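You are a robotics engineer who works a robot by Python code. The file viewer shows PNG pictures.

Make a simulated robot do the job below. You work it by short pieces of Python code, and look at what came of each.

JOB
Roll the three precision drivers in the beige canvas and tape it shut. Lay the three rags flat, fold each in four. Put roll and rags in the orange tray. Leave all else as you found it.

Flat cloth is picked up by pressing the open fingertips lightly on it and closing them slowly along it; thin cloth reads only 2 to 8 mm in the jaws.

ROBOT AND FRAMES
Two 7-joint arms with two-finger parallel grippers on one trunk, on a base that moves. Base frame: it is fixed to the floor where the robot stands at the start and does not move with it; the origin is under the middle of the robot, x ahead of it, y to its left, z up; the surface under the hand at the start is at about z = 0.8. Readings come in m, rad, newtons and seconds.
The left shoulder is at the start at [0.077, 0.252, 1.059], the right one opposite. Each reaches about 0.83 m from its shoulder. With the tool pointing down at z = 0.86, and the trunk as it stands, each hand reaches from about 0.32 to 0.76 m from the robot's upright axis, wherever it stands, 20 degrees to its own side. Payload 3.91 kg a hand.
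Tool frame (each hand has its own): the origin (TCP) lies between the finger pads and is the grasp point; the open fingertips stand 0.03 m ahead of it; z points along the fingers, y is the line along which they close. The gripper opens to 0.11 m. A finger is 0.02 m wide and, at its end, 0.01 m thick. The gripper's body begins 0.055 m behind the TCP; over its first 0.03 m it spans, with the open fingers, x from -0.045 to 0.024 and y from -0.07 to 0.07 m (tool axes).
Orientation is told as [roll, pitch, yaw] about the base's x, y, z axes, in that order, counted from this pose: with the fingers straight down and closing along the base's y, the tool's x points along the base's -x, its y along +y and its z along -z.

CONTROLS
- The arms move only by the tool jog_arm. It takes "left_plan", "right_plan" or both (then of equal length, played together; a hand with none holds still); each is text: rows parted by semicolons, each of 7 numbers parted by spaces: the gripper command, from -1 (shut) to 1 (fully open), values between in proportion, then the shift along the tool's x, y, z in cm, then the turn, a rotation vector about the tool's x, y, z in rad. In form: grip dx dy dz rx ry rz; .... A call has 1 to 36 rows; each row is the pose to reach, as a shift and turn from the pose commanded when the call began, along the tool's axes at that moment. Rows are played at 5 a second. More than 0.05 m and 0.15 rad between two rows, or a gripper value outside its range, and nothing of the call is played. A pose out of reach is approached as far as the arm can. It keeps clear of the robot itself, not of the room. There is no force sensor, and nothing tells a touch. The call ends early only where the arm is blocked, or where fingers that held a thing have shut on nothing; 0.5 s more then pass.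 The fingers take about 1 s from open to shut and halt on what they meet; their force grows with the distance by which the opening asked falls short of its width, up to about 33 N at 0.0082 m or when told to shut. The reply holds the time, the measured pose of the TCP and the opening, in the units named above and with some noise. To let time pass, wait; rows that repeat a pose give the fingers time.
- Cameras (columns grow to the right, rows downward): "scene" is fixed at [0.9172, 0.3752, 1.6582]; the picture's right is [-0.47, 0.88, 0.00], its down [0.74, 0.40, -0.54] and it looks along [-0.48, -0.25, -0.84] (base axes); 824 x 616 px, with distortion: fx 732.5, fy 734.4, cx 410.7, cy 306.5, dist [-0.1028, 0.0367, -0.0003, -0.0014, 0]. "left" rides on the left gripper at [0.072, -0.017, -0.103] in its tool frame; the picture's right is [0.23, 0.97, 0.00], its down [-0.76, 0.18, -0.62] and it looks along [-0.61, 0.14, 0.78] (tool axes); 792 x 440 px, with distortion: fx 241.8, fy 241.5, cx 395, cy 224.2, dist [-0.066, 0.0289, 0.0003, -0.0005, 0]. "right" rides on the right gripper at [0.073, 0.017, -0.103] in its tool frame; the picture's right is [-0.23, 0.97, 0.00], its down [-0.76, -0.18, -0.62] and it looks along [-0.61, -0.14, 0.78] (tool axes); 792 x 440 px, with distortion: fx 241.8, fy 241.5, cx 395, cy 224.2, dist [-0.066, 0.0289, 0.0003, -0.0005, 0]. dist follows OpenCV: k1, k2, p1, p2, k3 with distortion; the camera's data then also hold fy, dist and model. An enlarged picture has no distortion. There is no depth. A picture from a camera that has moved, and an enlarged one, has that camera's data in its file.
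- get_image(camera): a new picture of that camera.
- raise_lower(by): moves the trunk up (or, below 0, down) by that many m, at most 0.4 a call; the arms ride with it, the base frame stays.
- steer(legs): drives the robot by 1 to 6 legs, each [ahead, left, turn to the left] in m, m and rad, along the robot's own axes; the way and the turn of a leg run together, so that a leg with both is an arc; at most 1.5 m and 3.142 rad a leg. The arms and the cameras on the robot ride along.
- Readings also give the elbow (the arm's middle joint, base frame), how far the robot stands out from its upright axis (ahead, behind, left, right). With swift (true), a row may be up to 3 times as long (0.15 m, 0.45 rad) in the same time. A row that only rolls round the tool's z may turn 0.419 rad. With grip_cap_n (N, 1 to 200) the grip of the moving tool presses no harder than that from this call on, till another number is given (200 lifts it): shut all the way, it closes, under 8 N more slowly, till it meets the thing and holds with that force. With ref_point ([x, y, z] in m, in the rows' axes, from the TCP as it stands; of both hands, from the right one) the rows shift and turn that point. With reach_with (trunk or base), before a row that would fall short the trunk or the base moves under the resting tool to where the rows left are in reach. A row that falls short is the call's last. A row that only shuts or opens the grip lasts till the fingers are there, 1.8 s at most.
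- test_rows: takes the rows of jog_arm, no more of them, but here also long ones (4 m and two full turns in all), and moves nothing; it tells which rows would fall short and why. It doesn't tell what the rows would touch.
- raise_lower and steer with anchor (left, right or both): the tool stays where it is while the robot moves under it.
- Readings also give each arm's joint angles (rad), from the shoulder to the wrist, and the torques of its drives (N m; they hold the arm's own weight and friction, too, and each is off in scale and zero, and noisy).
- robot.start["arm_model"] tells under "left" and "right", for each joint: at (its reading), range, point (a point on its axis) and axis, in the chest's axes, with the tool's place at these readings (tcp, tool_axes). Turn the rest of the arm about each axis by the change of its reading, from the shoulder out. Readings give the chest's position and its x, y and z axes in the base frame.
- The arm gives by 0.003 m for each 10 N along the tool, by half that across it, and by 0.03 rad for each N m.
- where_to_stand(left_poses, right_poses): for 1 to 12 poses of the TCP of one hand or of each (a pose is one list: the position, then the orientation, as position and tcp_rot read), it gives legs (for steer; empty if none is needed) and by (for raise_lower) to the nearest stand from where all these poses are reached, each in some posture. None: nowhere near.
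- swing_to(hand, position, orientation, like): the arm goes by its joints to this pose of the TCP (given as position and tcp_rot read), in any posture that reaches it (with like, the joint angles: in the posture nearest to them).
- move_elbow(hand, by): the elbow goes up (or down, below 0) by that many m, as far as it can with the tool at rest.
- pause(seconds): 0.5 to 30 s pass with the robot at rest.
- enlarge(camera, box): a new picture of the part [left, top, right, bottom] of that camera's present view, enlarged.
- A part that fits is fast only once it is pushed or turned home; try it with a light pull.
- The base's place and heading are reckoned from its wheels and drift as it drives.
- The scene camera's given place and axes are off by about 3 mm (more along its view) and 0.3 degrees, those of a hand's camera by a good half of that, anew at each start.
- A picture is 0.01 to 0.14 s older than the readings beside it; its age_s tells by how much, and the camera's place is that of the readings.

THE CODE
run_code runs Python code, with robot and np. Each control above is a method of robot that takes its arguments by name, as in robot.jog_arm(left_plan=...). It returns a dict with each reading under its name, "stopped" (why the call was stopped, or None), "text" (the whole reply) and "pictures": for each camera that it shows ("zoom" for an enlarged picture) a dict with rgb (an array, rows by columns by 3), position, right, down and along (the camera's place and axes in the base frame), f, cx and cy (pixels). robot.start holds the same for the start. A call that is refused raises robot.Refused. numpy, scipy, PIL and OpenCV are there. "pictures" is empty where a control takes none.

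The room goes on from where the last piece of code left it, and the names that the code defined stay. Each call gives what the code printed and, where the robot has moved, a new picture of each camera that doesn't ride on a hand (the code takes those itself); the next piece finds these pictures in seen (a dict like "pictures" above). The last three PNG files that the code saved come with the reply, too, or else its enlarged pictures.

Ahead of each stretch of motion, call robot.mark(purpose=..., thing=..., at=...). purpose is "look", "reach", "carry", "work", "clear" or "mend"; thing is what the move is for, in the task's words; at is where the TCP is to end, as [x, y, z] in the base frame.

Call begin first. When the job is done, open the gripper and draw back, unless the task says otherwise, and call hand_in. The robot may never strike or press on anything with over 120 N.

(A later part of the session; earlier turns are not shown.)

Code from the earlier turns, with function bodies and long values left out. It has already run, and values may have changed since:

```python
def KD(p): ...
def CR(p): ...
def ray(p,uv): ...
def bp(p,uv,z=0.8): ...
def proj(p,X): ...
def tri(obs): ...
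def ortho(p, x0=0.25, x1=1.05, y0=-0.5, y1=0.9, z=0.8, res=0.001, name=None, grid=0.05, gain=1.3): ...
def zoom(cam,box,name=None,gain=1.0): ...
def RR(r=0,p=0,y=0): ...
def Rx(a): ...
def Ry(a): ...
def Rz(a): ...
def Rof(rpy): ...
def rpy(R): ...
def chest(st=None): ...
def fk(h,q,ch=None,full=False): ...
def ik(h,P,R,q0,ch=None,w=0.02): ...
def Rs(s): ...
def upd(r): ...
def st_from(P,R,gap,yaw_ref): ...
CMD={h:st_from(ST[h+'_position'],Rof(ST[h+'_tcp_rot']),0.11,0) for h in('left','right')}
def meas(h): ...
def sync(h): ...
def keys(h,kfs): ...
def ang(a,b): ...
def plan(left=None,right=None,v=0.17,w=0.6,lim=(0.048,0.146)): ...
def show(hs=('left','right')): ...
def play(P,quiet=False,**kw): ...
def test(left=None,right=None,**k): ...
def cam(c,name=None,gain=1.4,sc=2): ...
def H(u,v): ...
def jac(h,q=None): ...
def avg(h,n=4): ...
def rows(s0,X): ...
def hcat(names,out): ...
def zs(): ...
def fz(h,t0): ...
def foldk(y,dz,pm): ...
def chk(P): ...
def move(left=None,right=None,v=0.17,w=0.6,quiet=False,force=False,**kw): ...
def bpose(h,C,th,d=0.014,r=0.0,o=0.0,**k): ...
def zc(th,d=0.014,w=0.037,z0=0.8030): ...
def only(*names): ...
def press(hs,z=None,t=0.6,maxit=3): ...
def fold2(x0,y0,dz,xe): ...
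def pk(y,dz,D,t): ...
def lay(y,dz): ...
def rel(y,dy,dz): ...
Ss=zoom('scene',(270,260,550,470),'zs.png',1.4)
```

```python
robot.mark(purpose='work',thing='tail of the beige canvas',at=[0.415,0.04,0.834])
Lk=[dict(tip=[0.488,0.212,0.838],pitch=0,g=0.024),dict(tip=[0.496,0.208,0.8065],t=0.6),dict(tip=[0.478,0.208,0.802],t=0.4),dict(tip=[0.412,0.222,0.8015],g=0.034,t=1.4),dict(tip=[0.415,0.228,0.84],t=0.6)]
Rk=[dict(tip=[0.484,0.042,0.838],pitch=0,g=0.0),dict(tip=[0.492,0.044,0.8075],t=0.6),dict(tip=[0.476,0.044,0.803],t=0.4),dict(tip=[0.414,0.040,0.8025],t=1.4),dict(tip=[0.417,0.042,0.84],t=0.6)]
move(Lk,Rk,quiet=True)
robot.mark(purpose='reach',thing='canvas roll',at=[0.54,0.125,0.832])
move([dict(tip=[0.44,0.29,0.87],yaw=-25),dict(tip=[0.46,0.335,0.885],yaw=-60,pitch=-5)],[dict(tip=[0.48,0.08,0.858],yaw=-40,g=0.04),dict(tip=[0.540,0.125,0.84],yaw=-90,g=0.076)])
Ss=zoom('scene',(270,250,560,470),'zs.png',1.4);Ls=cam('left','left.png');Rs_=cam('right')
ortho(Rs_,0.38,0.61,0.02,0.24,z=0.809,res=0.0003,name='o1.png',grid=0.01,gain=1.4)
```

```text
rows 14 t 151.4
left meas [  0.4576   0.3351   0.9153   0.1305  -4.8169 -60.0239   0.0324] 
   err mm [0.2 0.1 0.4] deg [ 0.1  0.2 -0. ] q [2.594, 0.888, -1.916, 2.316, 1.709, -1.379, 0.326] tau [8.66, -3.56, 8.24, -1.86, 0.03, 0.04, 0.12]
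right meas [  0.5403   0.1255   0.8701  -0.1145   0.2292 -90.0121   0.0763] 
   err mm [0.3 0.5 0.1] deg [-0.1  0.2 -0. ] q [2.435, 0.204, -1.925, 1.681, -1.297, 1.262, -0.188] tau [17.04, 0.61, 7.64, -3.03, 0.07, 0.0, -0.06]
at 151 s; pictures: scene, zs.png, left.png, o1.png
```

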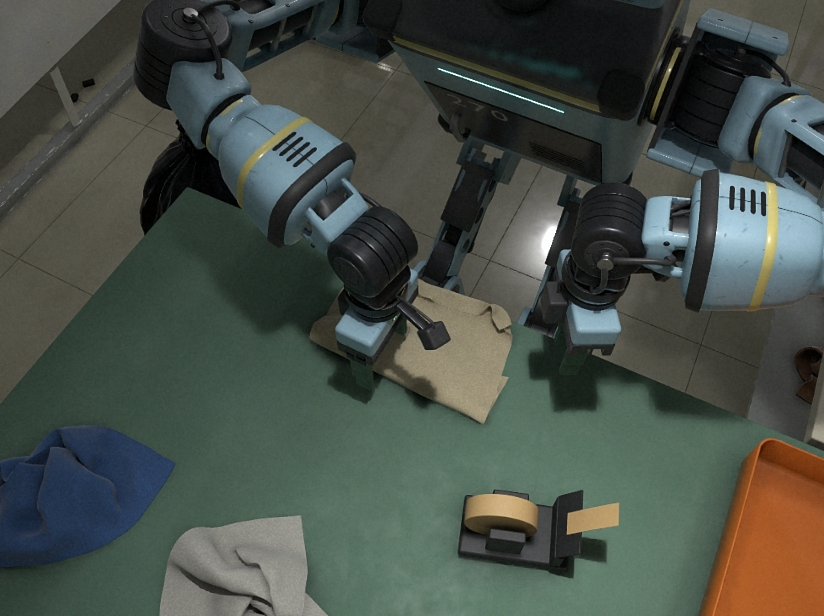

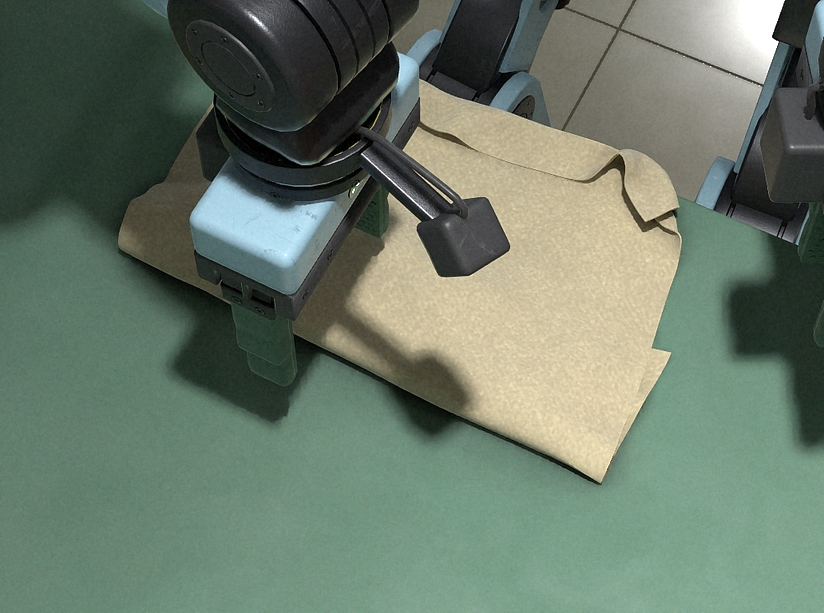

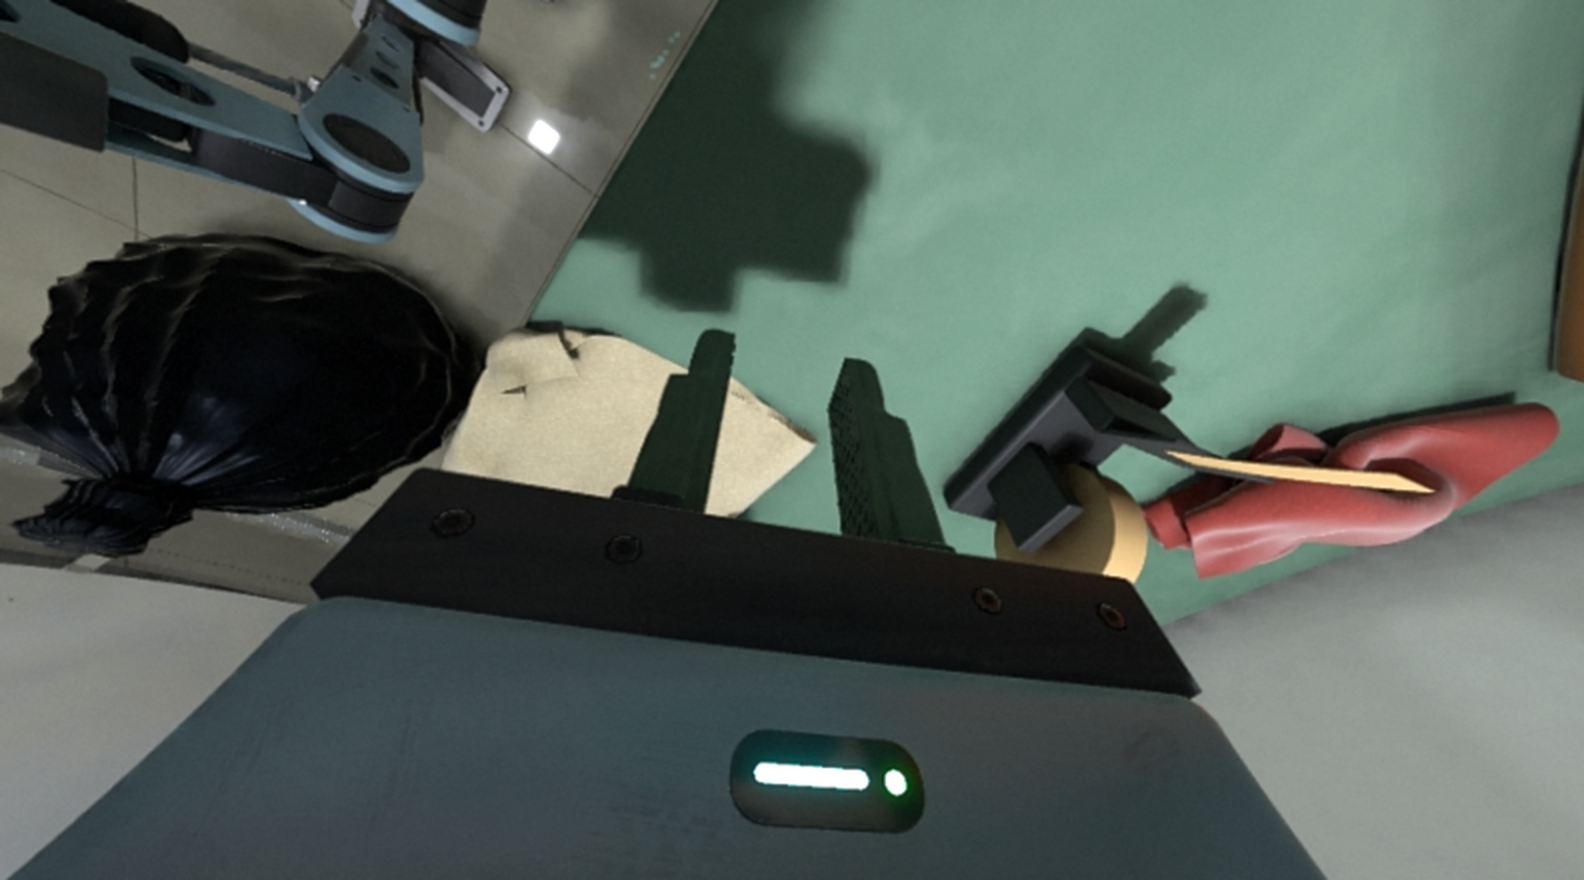

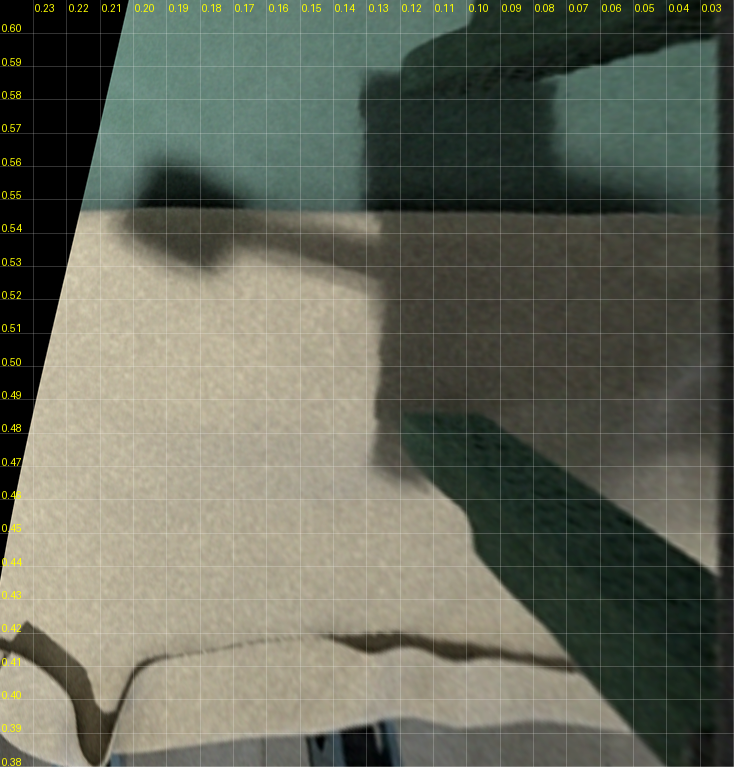

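```python
robot.mark(purpose='mend',thing='tail of the beige canvas',at=[0.445,0.05,0.83])
move([dict(tip=[0.45,0.265,0.86],yaw=-80,pitch=0,g=0.02),dict(tip=[0.447,0.215,0.835],yaw=-90,g=0.0)],[dict(tip=[0.485,0.07,0.845],g=0.03),dict(tip=[0.445,0.05,0.835],g=0.0)])
Ls=cam('left','left.png');Rs_=cam('right','right.png')
ortho(Ls,0.37,0.57,0.10,0.30,z=0.803,res=0.0003,name='o1.png',grid=0.01,gain=1.4);ortho(Rs_,0.37,0.57,-0.02,0.15,z=0.804,res=0.0003,name='o2.png',grid=0.01,gain=1.4);hcat(['o1.png','o2.png'],'o3.png');only('left.png','right.png')
```

```text
rows 5 t 152.9
left meas [  0.4469   0.2148   0.8653   0.2866   0.1142 -90.0684   0.    ] 
   err mm [-0.1 -0.2  0.3] deg [ 0.3  0.1 -0.1] q [2.423, 0.471, -1.878, 2.164, 1.693, -1.292, 0.059] tau [10.73, 0.81, 8.99, -1.24, 0.08, 0.0, 0.06]
right meas [  0.4448   0.0502   0.8653   0.       0.     -90.0117   0.0341] 
   err mm [-0.2  0.2  0.3] deg [ 0.  0. -0.] q [2.512, 0.45, -1.969, 2.176, -1.41, 1.199, 0.059] tau [15.26, 0.53, 7.18, -1.93, 0.09, -0.02, -0.05]
at 154 s; pictures: scene, o3.png, v_left.png, v_right.png
```

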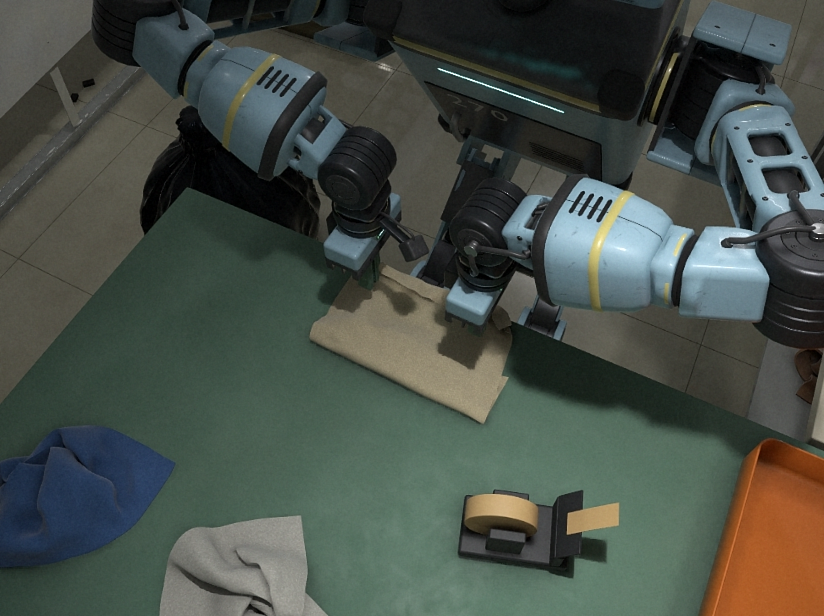

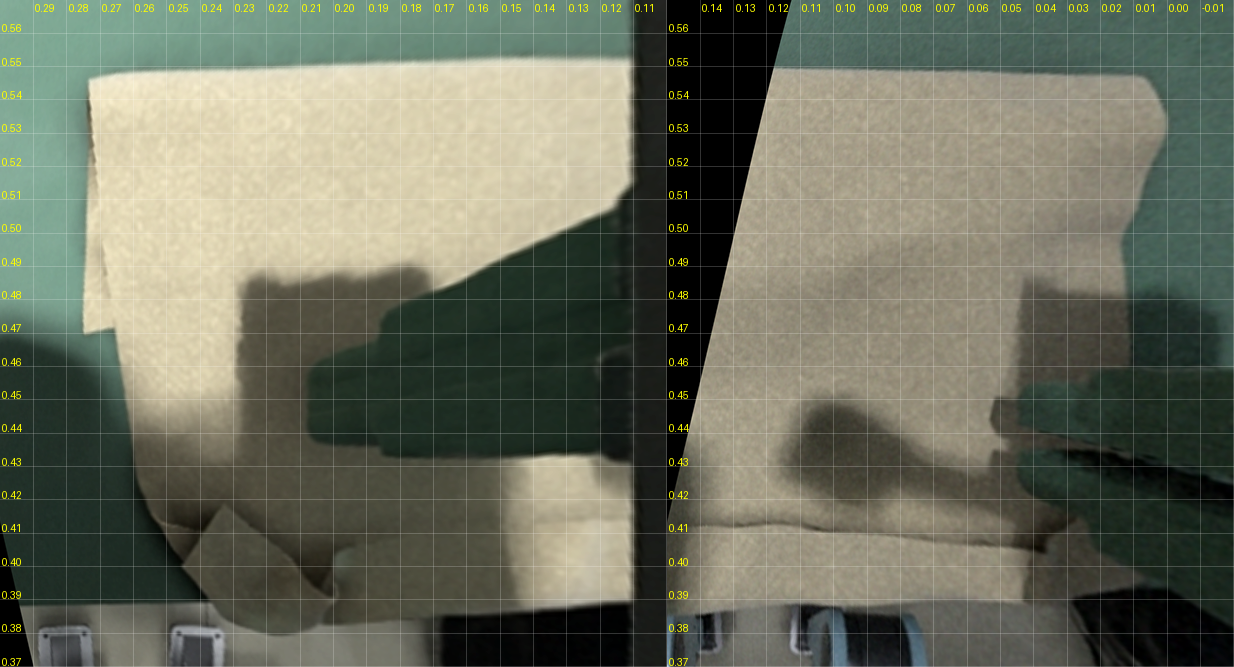

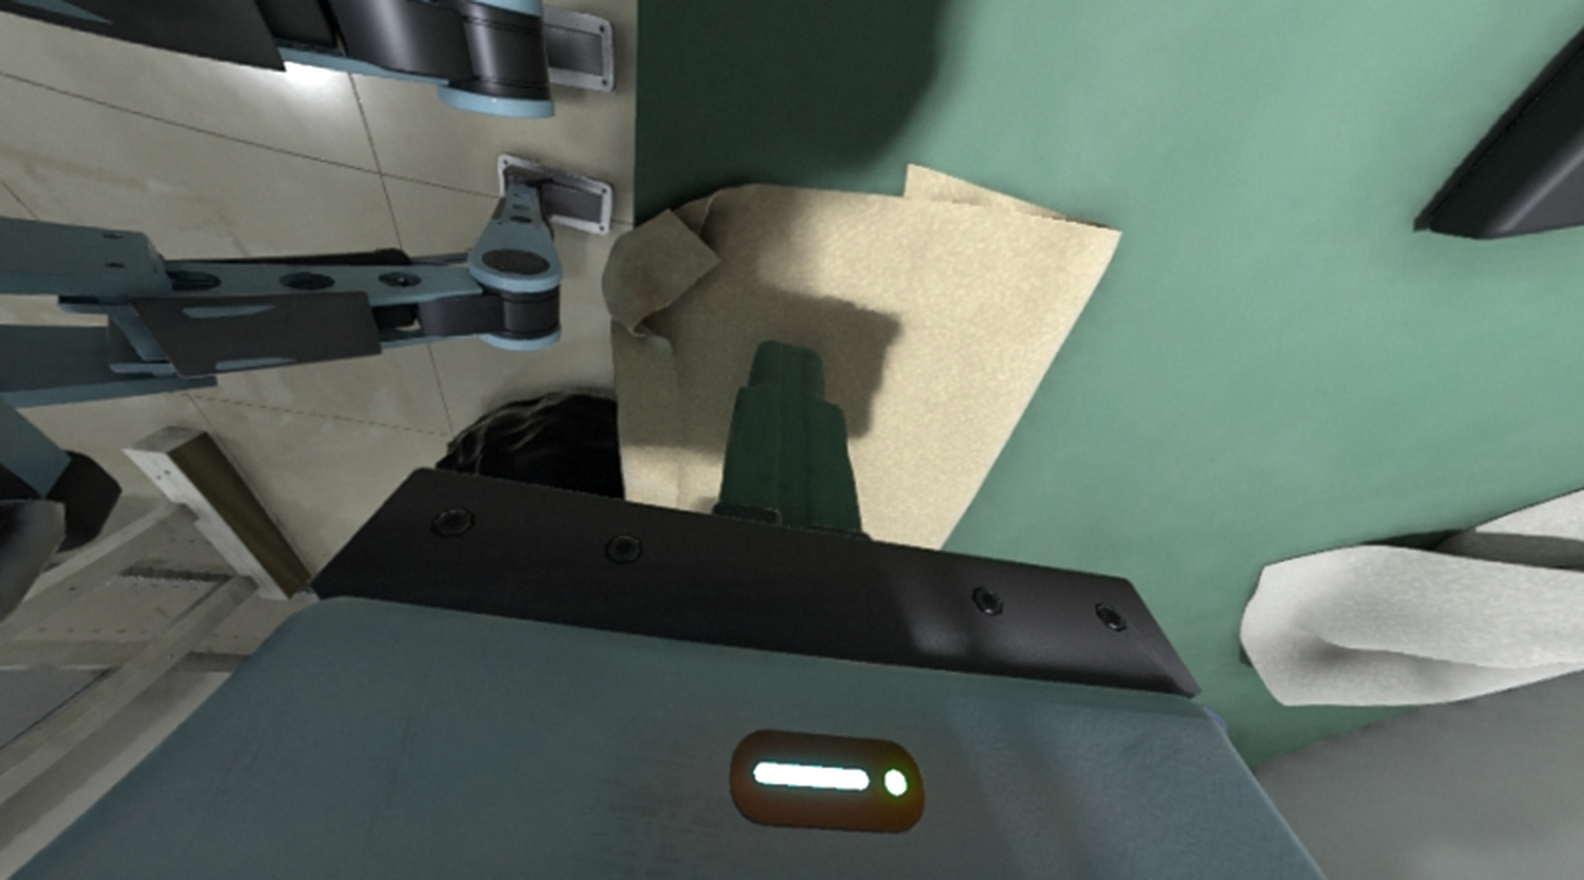

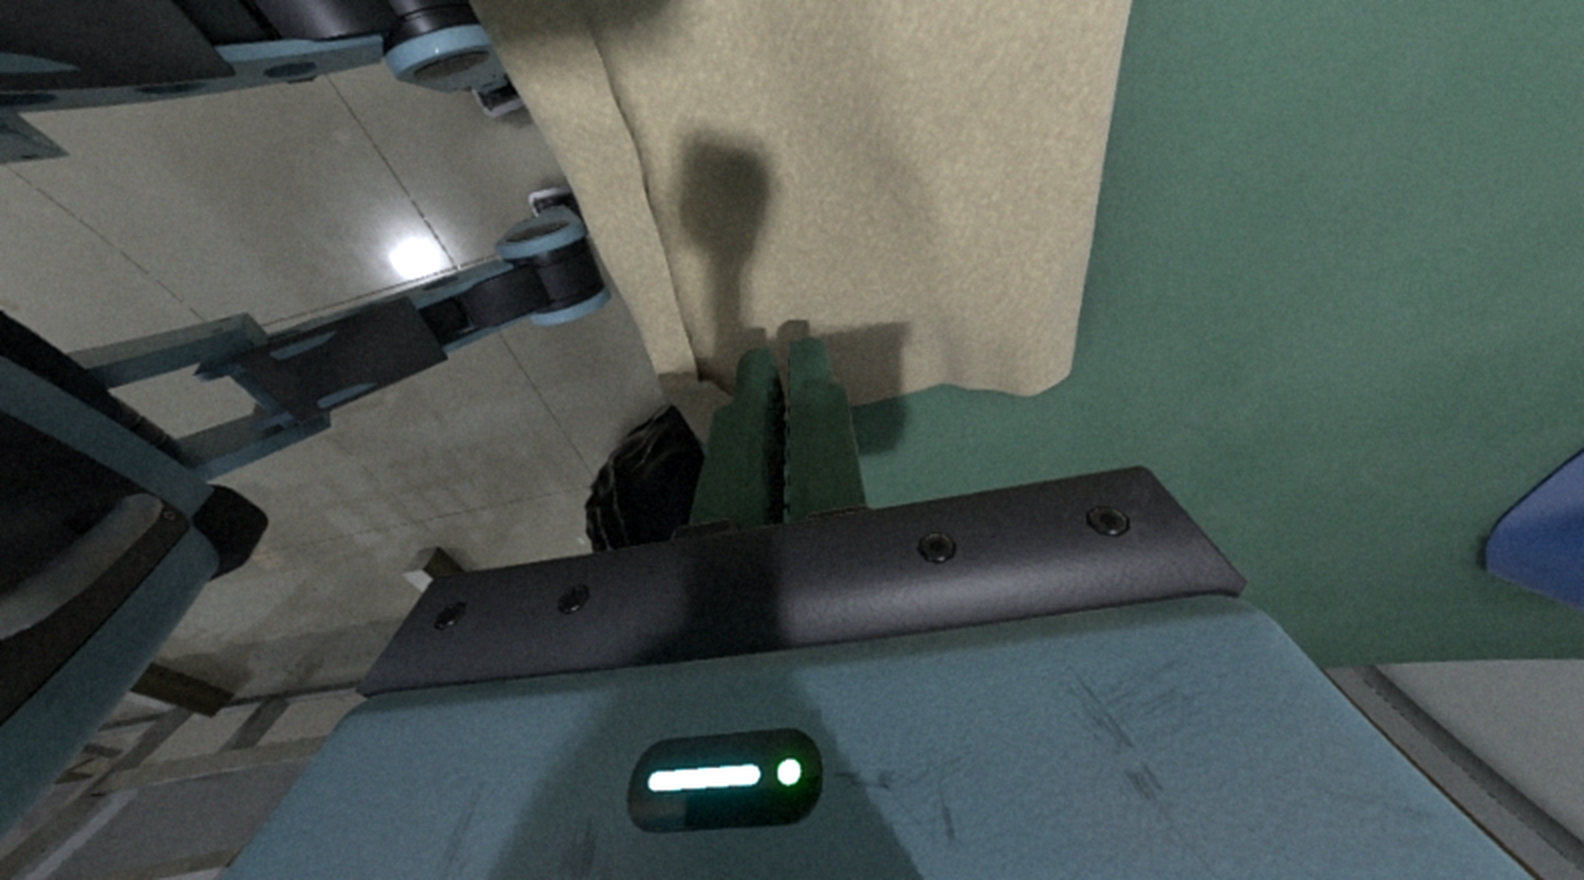

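```python
show()
print(CMD)
S=robot.get_image(camera='scene')['pictures']['scene']
L=cam('left','L.png'); R=cam('right','R.png')
ortho(S,0.36,0.66,-0.05,0.35,0.80,0.0004,'O.png',0.02,1.3)
only('L.png','R.png','O.png')
import inspect
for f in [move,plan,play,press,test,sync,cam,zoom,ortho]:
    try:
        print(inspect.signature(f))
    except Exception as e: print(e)
```

```text
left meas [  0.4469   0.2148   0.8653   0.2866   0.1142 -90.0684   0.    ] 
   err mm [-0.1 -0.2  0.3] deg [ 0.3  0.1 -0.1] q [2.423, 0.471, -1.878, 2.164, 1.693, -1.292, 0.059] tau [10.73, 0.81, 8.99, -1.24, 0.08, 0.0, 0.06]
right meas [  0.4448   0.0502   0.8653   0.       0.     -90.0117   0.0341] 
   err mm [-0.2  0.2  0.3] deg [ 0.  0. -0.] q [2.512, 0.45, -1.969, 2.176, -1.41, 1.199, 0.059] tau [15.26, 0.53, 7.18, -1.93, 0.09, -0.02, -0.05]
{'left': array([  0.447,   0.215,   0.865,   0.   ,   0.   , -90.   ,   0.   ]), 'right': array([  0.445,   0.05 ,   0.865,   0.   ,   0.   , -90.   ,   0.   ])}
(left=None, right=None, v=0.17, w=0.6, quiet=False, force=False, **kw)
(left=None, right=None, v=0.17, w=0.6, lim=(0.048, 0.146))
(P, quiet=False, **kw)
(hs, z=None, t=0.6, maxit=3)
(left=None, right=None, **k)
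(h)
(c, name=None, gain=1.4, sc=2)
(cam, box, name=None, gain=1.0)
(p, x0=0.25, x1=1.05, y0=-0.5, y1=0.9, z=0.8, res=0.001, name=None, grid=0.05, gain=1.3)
at 154 s; pictures: v_L.png, v_R.png, v_O.png
```

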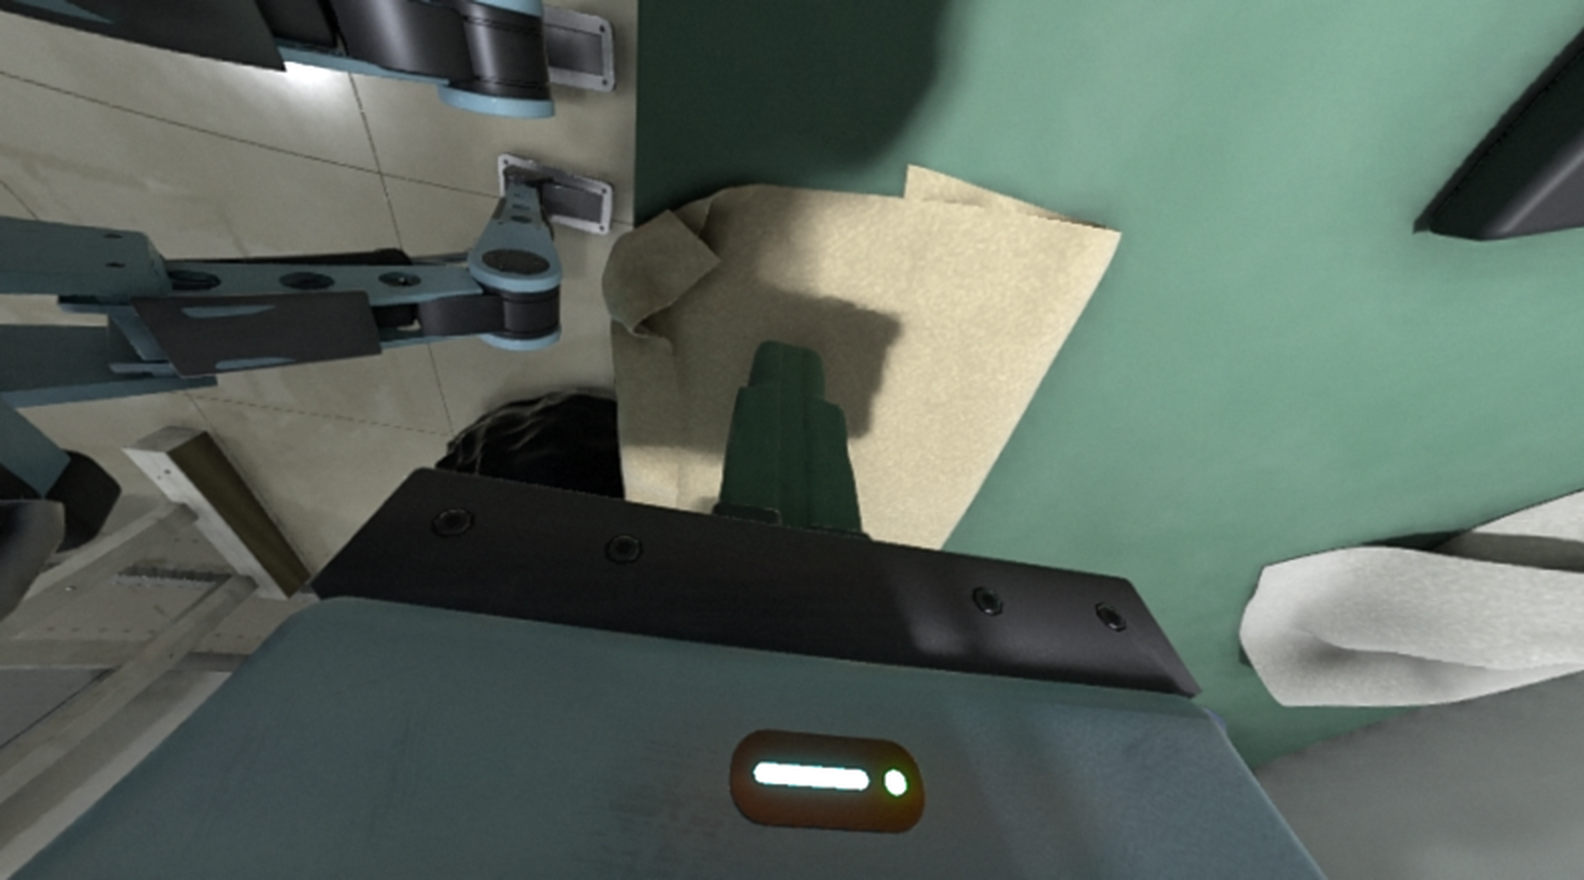

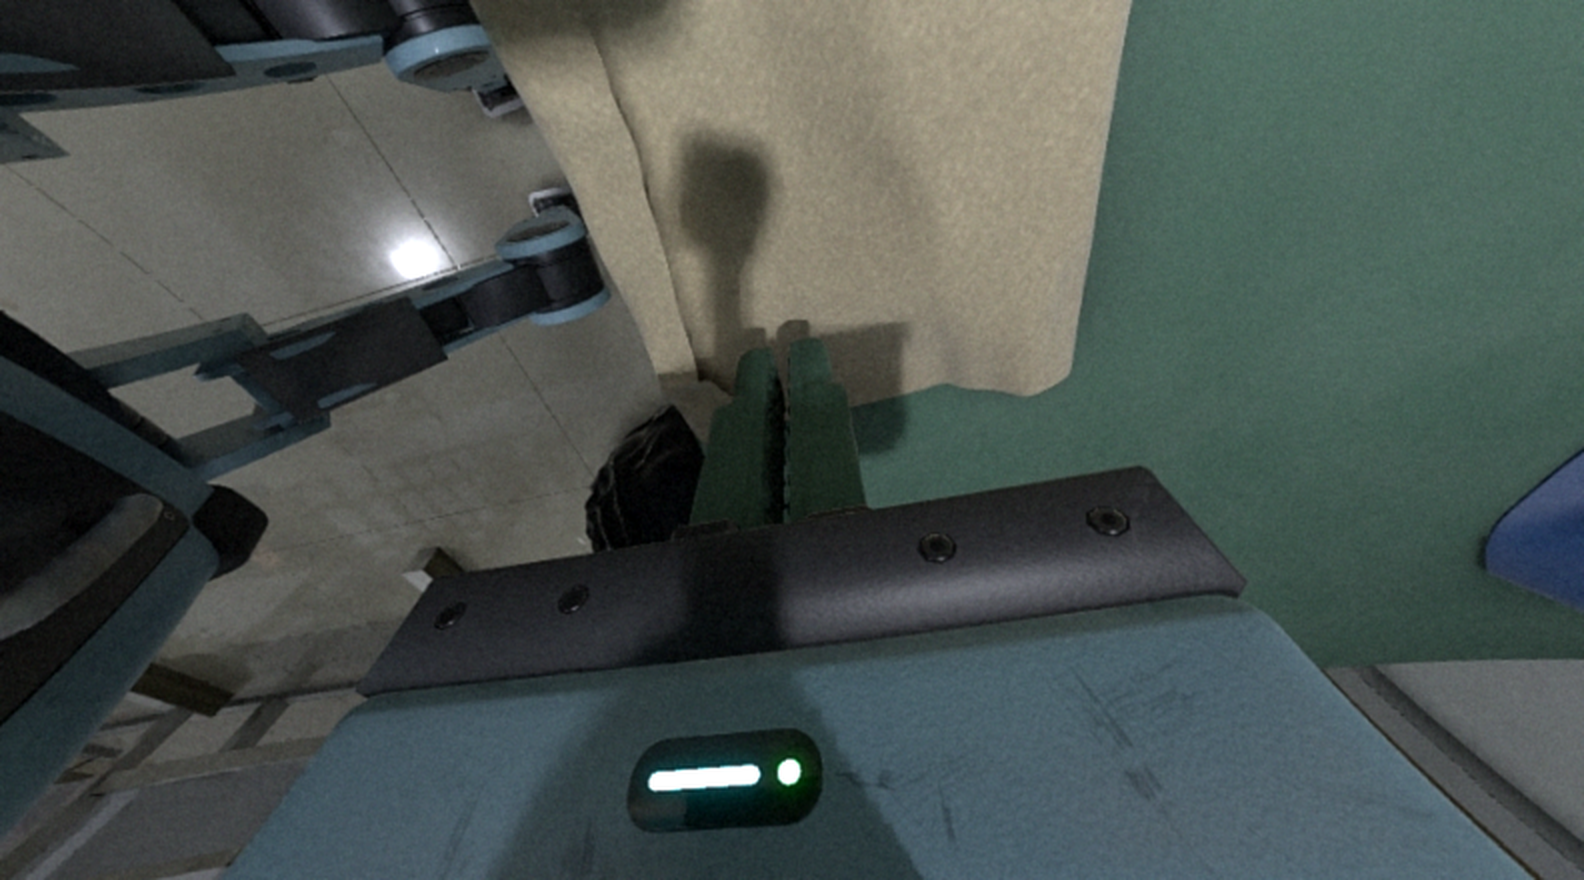

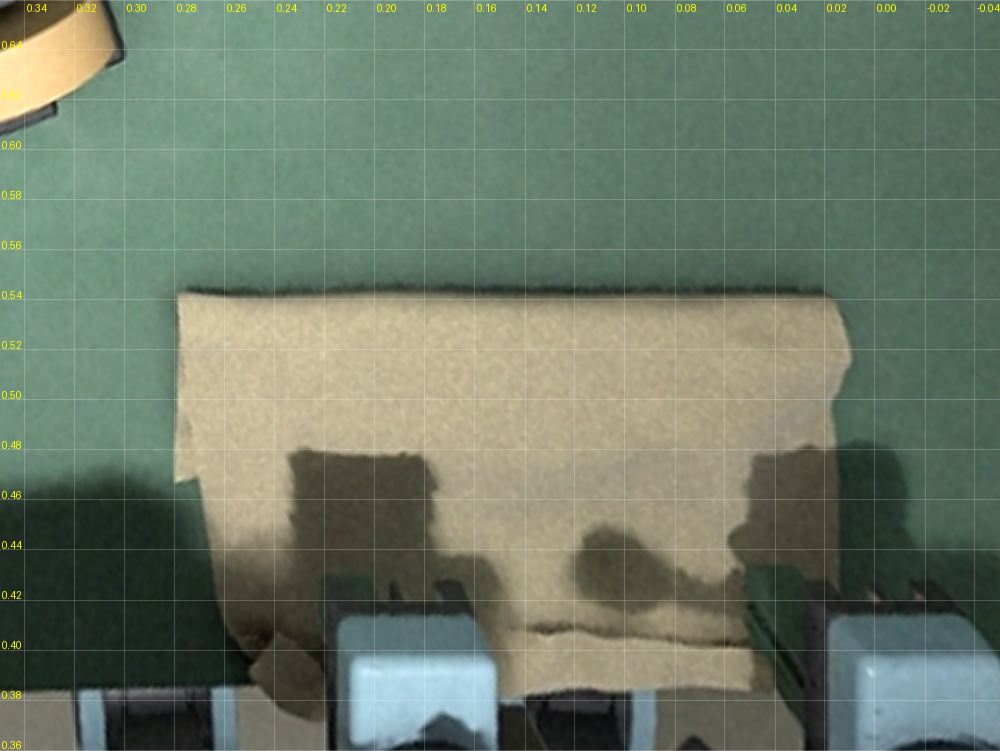

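```python
for uv in [(590,20),(630,130),(648,200),(675,300),(697,375),(470,0),(560,170),(657,380),(1075,370),(1130,0)]:
    print('R',uv,np.round(bp(R,H(*uv),0.804),4))
for uv in [(720,260),(668,210),(635,330),(672,345),(677,505),(605,280),(625,490),(910,167),(1120,233)]:
    print('L',uv,np.round(bp(L,H(*uv),0.804),4))
ortho(L,0.36,0.58,0.10,0.32,0.802,0.0003,'OL.png',0.02,1.6)
ortho(R,0.36,0.58,-0.02,0.20,0.802,0.0003,'OR.png',0.02,1.6)
hcat(['OL.png','OR.png'],'O2.png')
only('O2.png')
```

```text
R (590, 20) [0.4133 0.1462 0.804 ]
R (630, 130) [0.4131 0.1212 0.804 ]
R (648, 200) [0.4108 0.1023 0.804 ]
R (675, 300) [0.4072 0.0697 0.804 ]
R (697, 375) [0.4045 0.0393 0.804 ]
R (470, 0) [0.3854 0.1564 0.804 ]
R (560, 170) [0.3881 0.1167 0.804 ]
R (657, 380) [0.3884 0.0409 0.804 ]
R (1075, 370) [0.5493 0.0083 0.804 ]
R (1130, 0) [0.5494 0.1182 0.804 ]
L (720, 260) [0.4188 0.2334 0.804 ]
L (668, 210) [0.4004 0.2454 0.804 ]
L (635, 330) [0.3919 0.2014 0.804 ]
L (672, 345) [0.4058 0.1983 0.804 ]
L (677, 505) [0.4149 0.1141 0.804 ]
L (605, 280) [0.3809 0.218  0.804 ]
L (625, 490) [0.3901 0.1184 0.804 ]
L (910, 167) [0.4706 0.2744 0.804 ]
L (1120, 233) [0.5452 0.2733 0.804 ]
at 154 s; pictures: OR.png, O2.png, v_O2.png
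```

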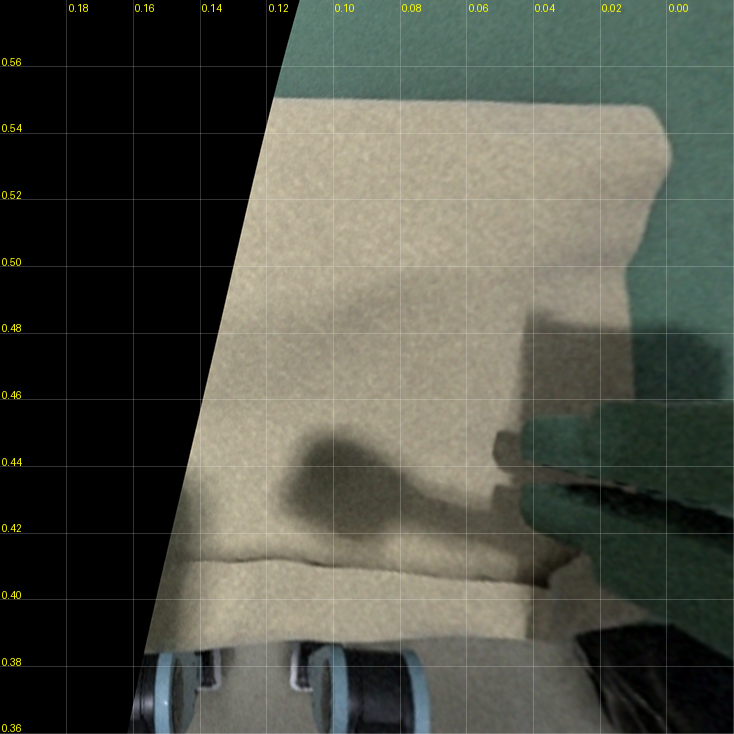

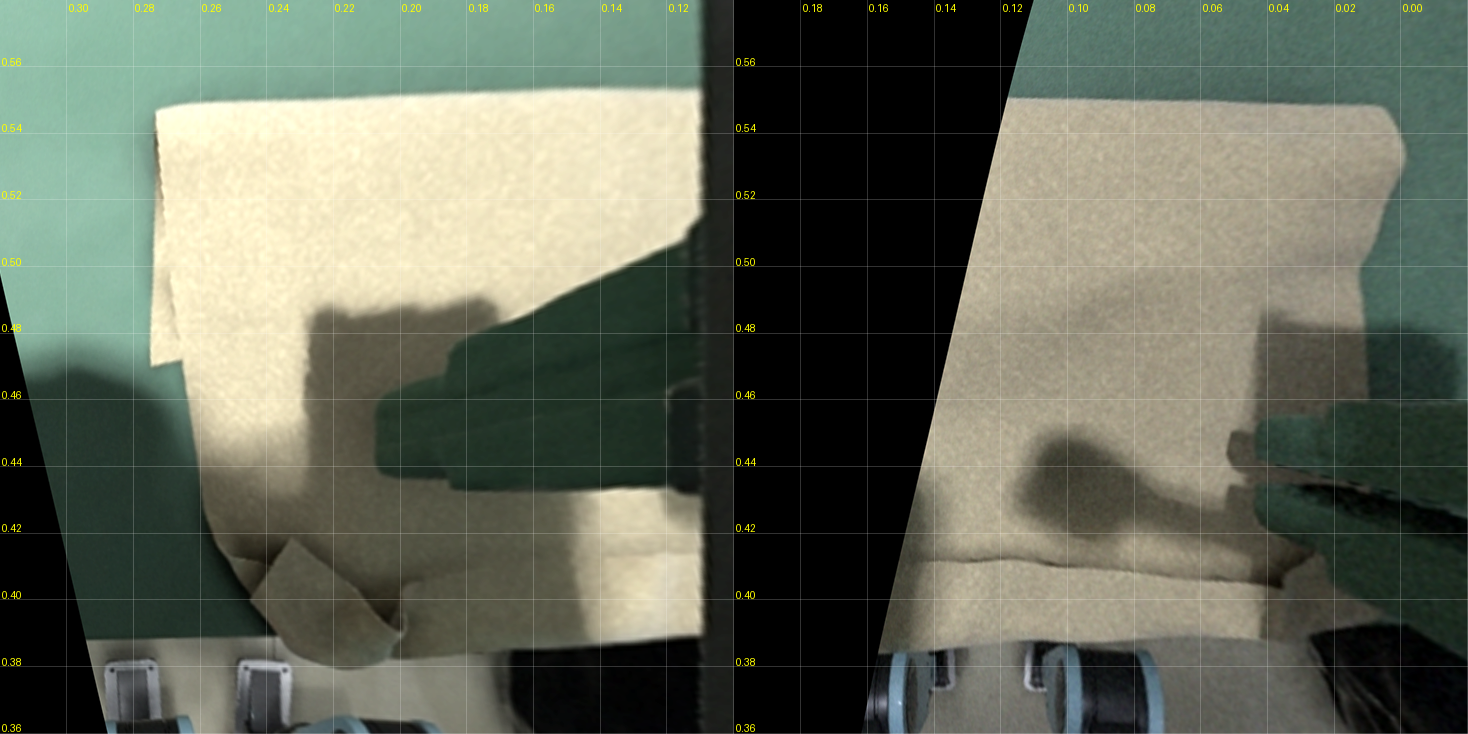

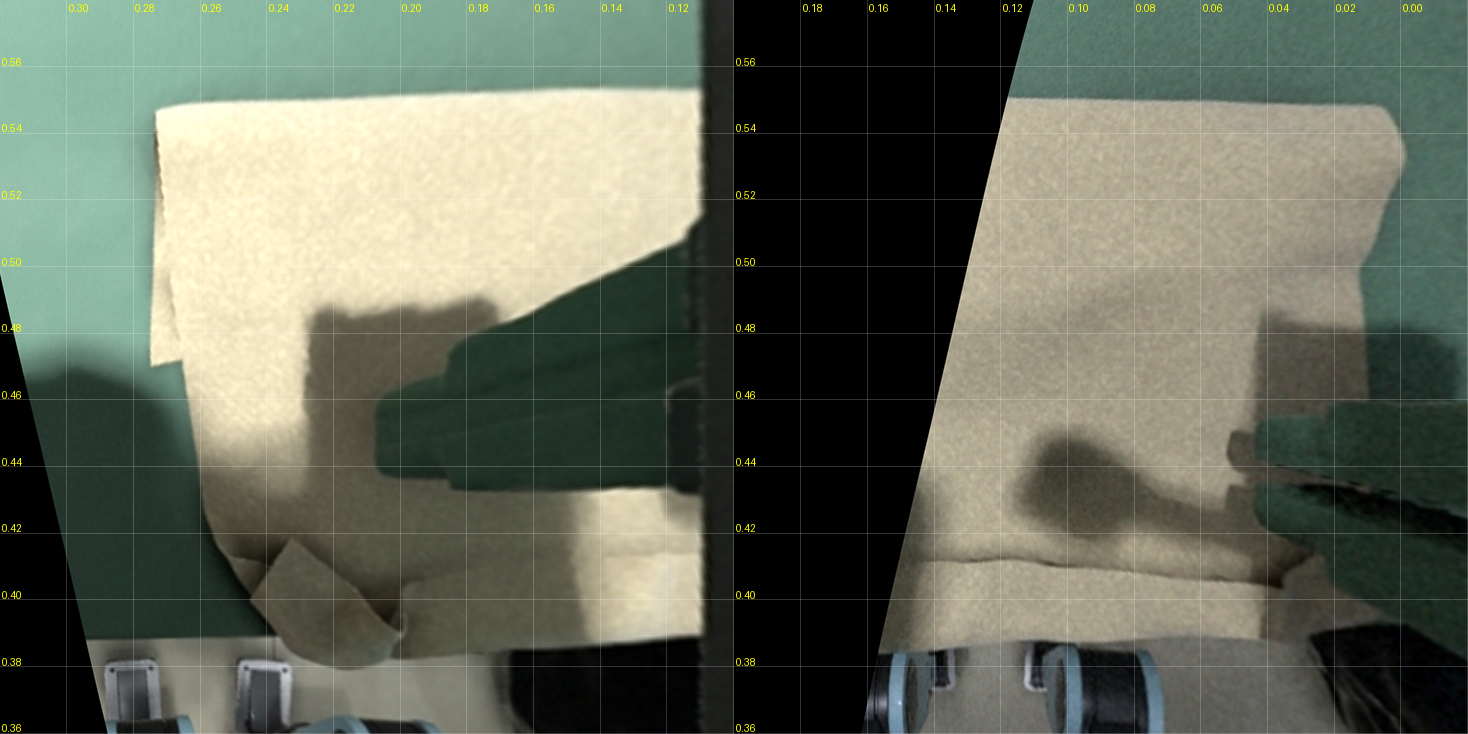

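```python
robot.mark(purpose='work',thing='beige canvas: smooth the folded hem out',at=[0.41,0.13,0.829])
move(left=[dict(p=[0.444,0.218,0.8265],pitch=2,g=0.015,t=0.8),dict(dx=-0.036,dz=0.0013,g=0.087,t=1.8)],
     right=[dict(p=[0.444,0.050,0.8285],pitch=2,g=0.015,t=0.8),dict(dx=-0.036,dz=0.0013,g=0.087,t=1.8)],grip_cap_n=200)
L=cam('left','L.png'); R=cam('right','R.png')
only('L.png','R.png')
```

```text
rows 13 t 156.9
left meas [  0.4094   0.2172   0.8295   0.1119   1.4899 -89.8941   0.0874] 
   err mm [ 1.4 -0.8  1.7] deg [ 0.1 -0.5  0.1] q [2.365, 0.461, -1.936, 2.264, 1.593, -1.237, 0.187] tau [8.71, -0.75, 6.05, -0.36, 0.48, 0.13, 0.07]
right meas [  0.4077   0.0507   0.8315   0.29     1.661  -90.1179   0.0869] 
   err mm [-0.3  0.7  1.7] deg [ 0.3 -0.3 -0.1] q [2.464, 0.422, -2.025, 2.267, -1.503, 1.131, 0.187] tau [13.23, -0.11, 5.74, -0.91, 0.42, -0.05, -0.06]
at 158 s; pictures: scene, R.png, v_L.png, v_R.png
```

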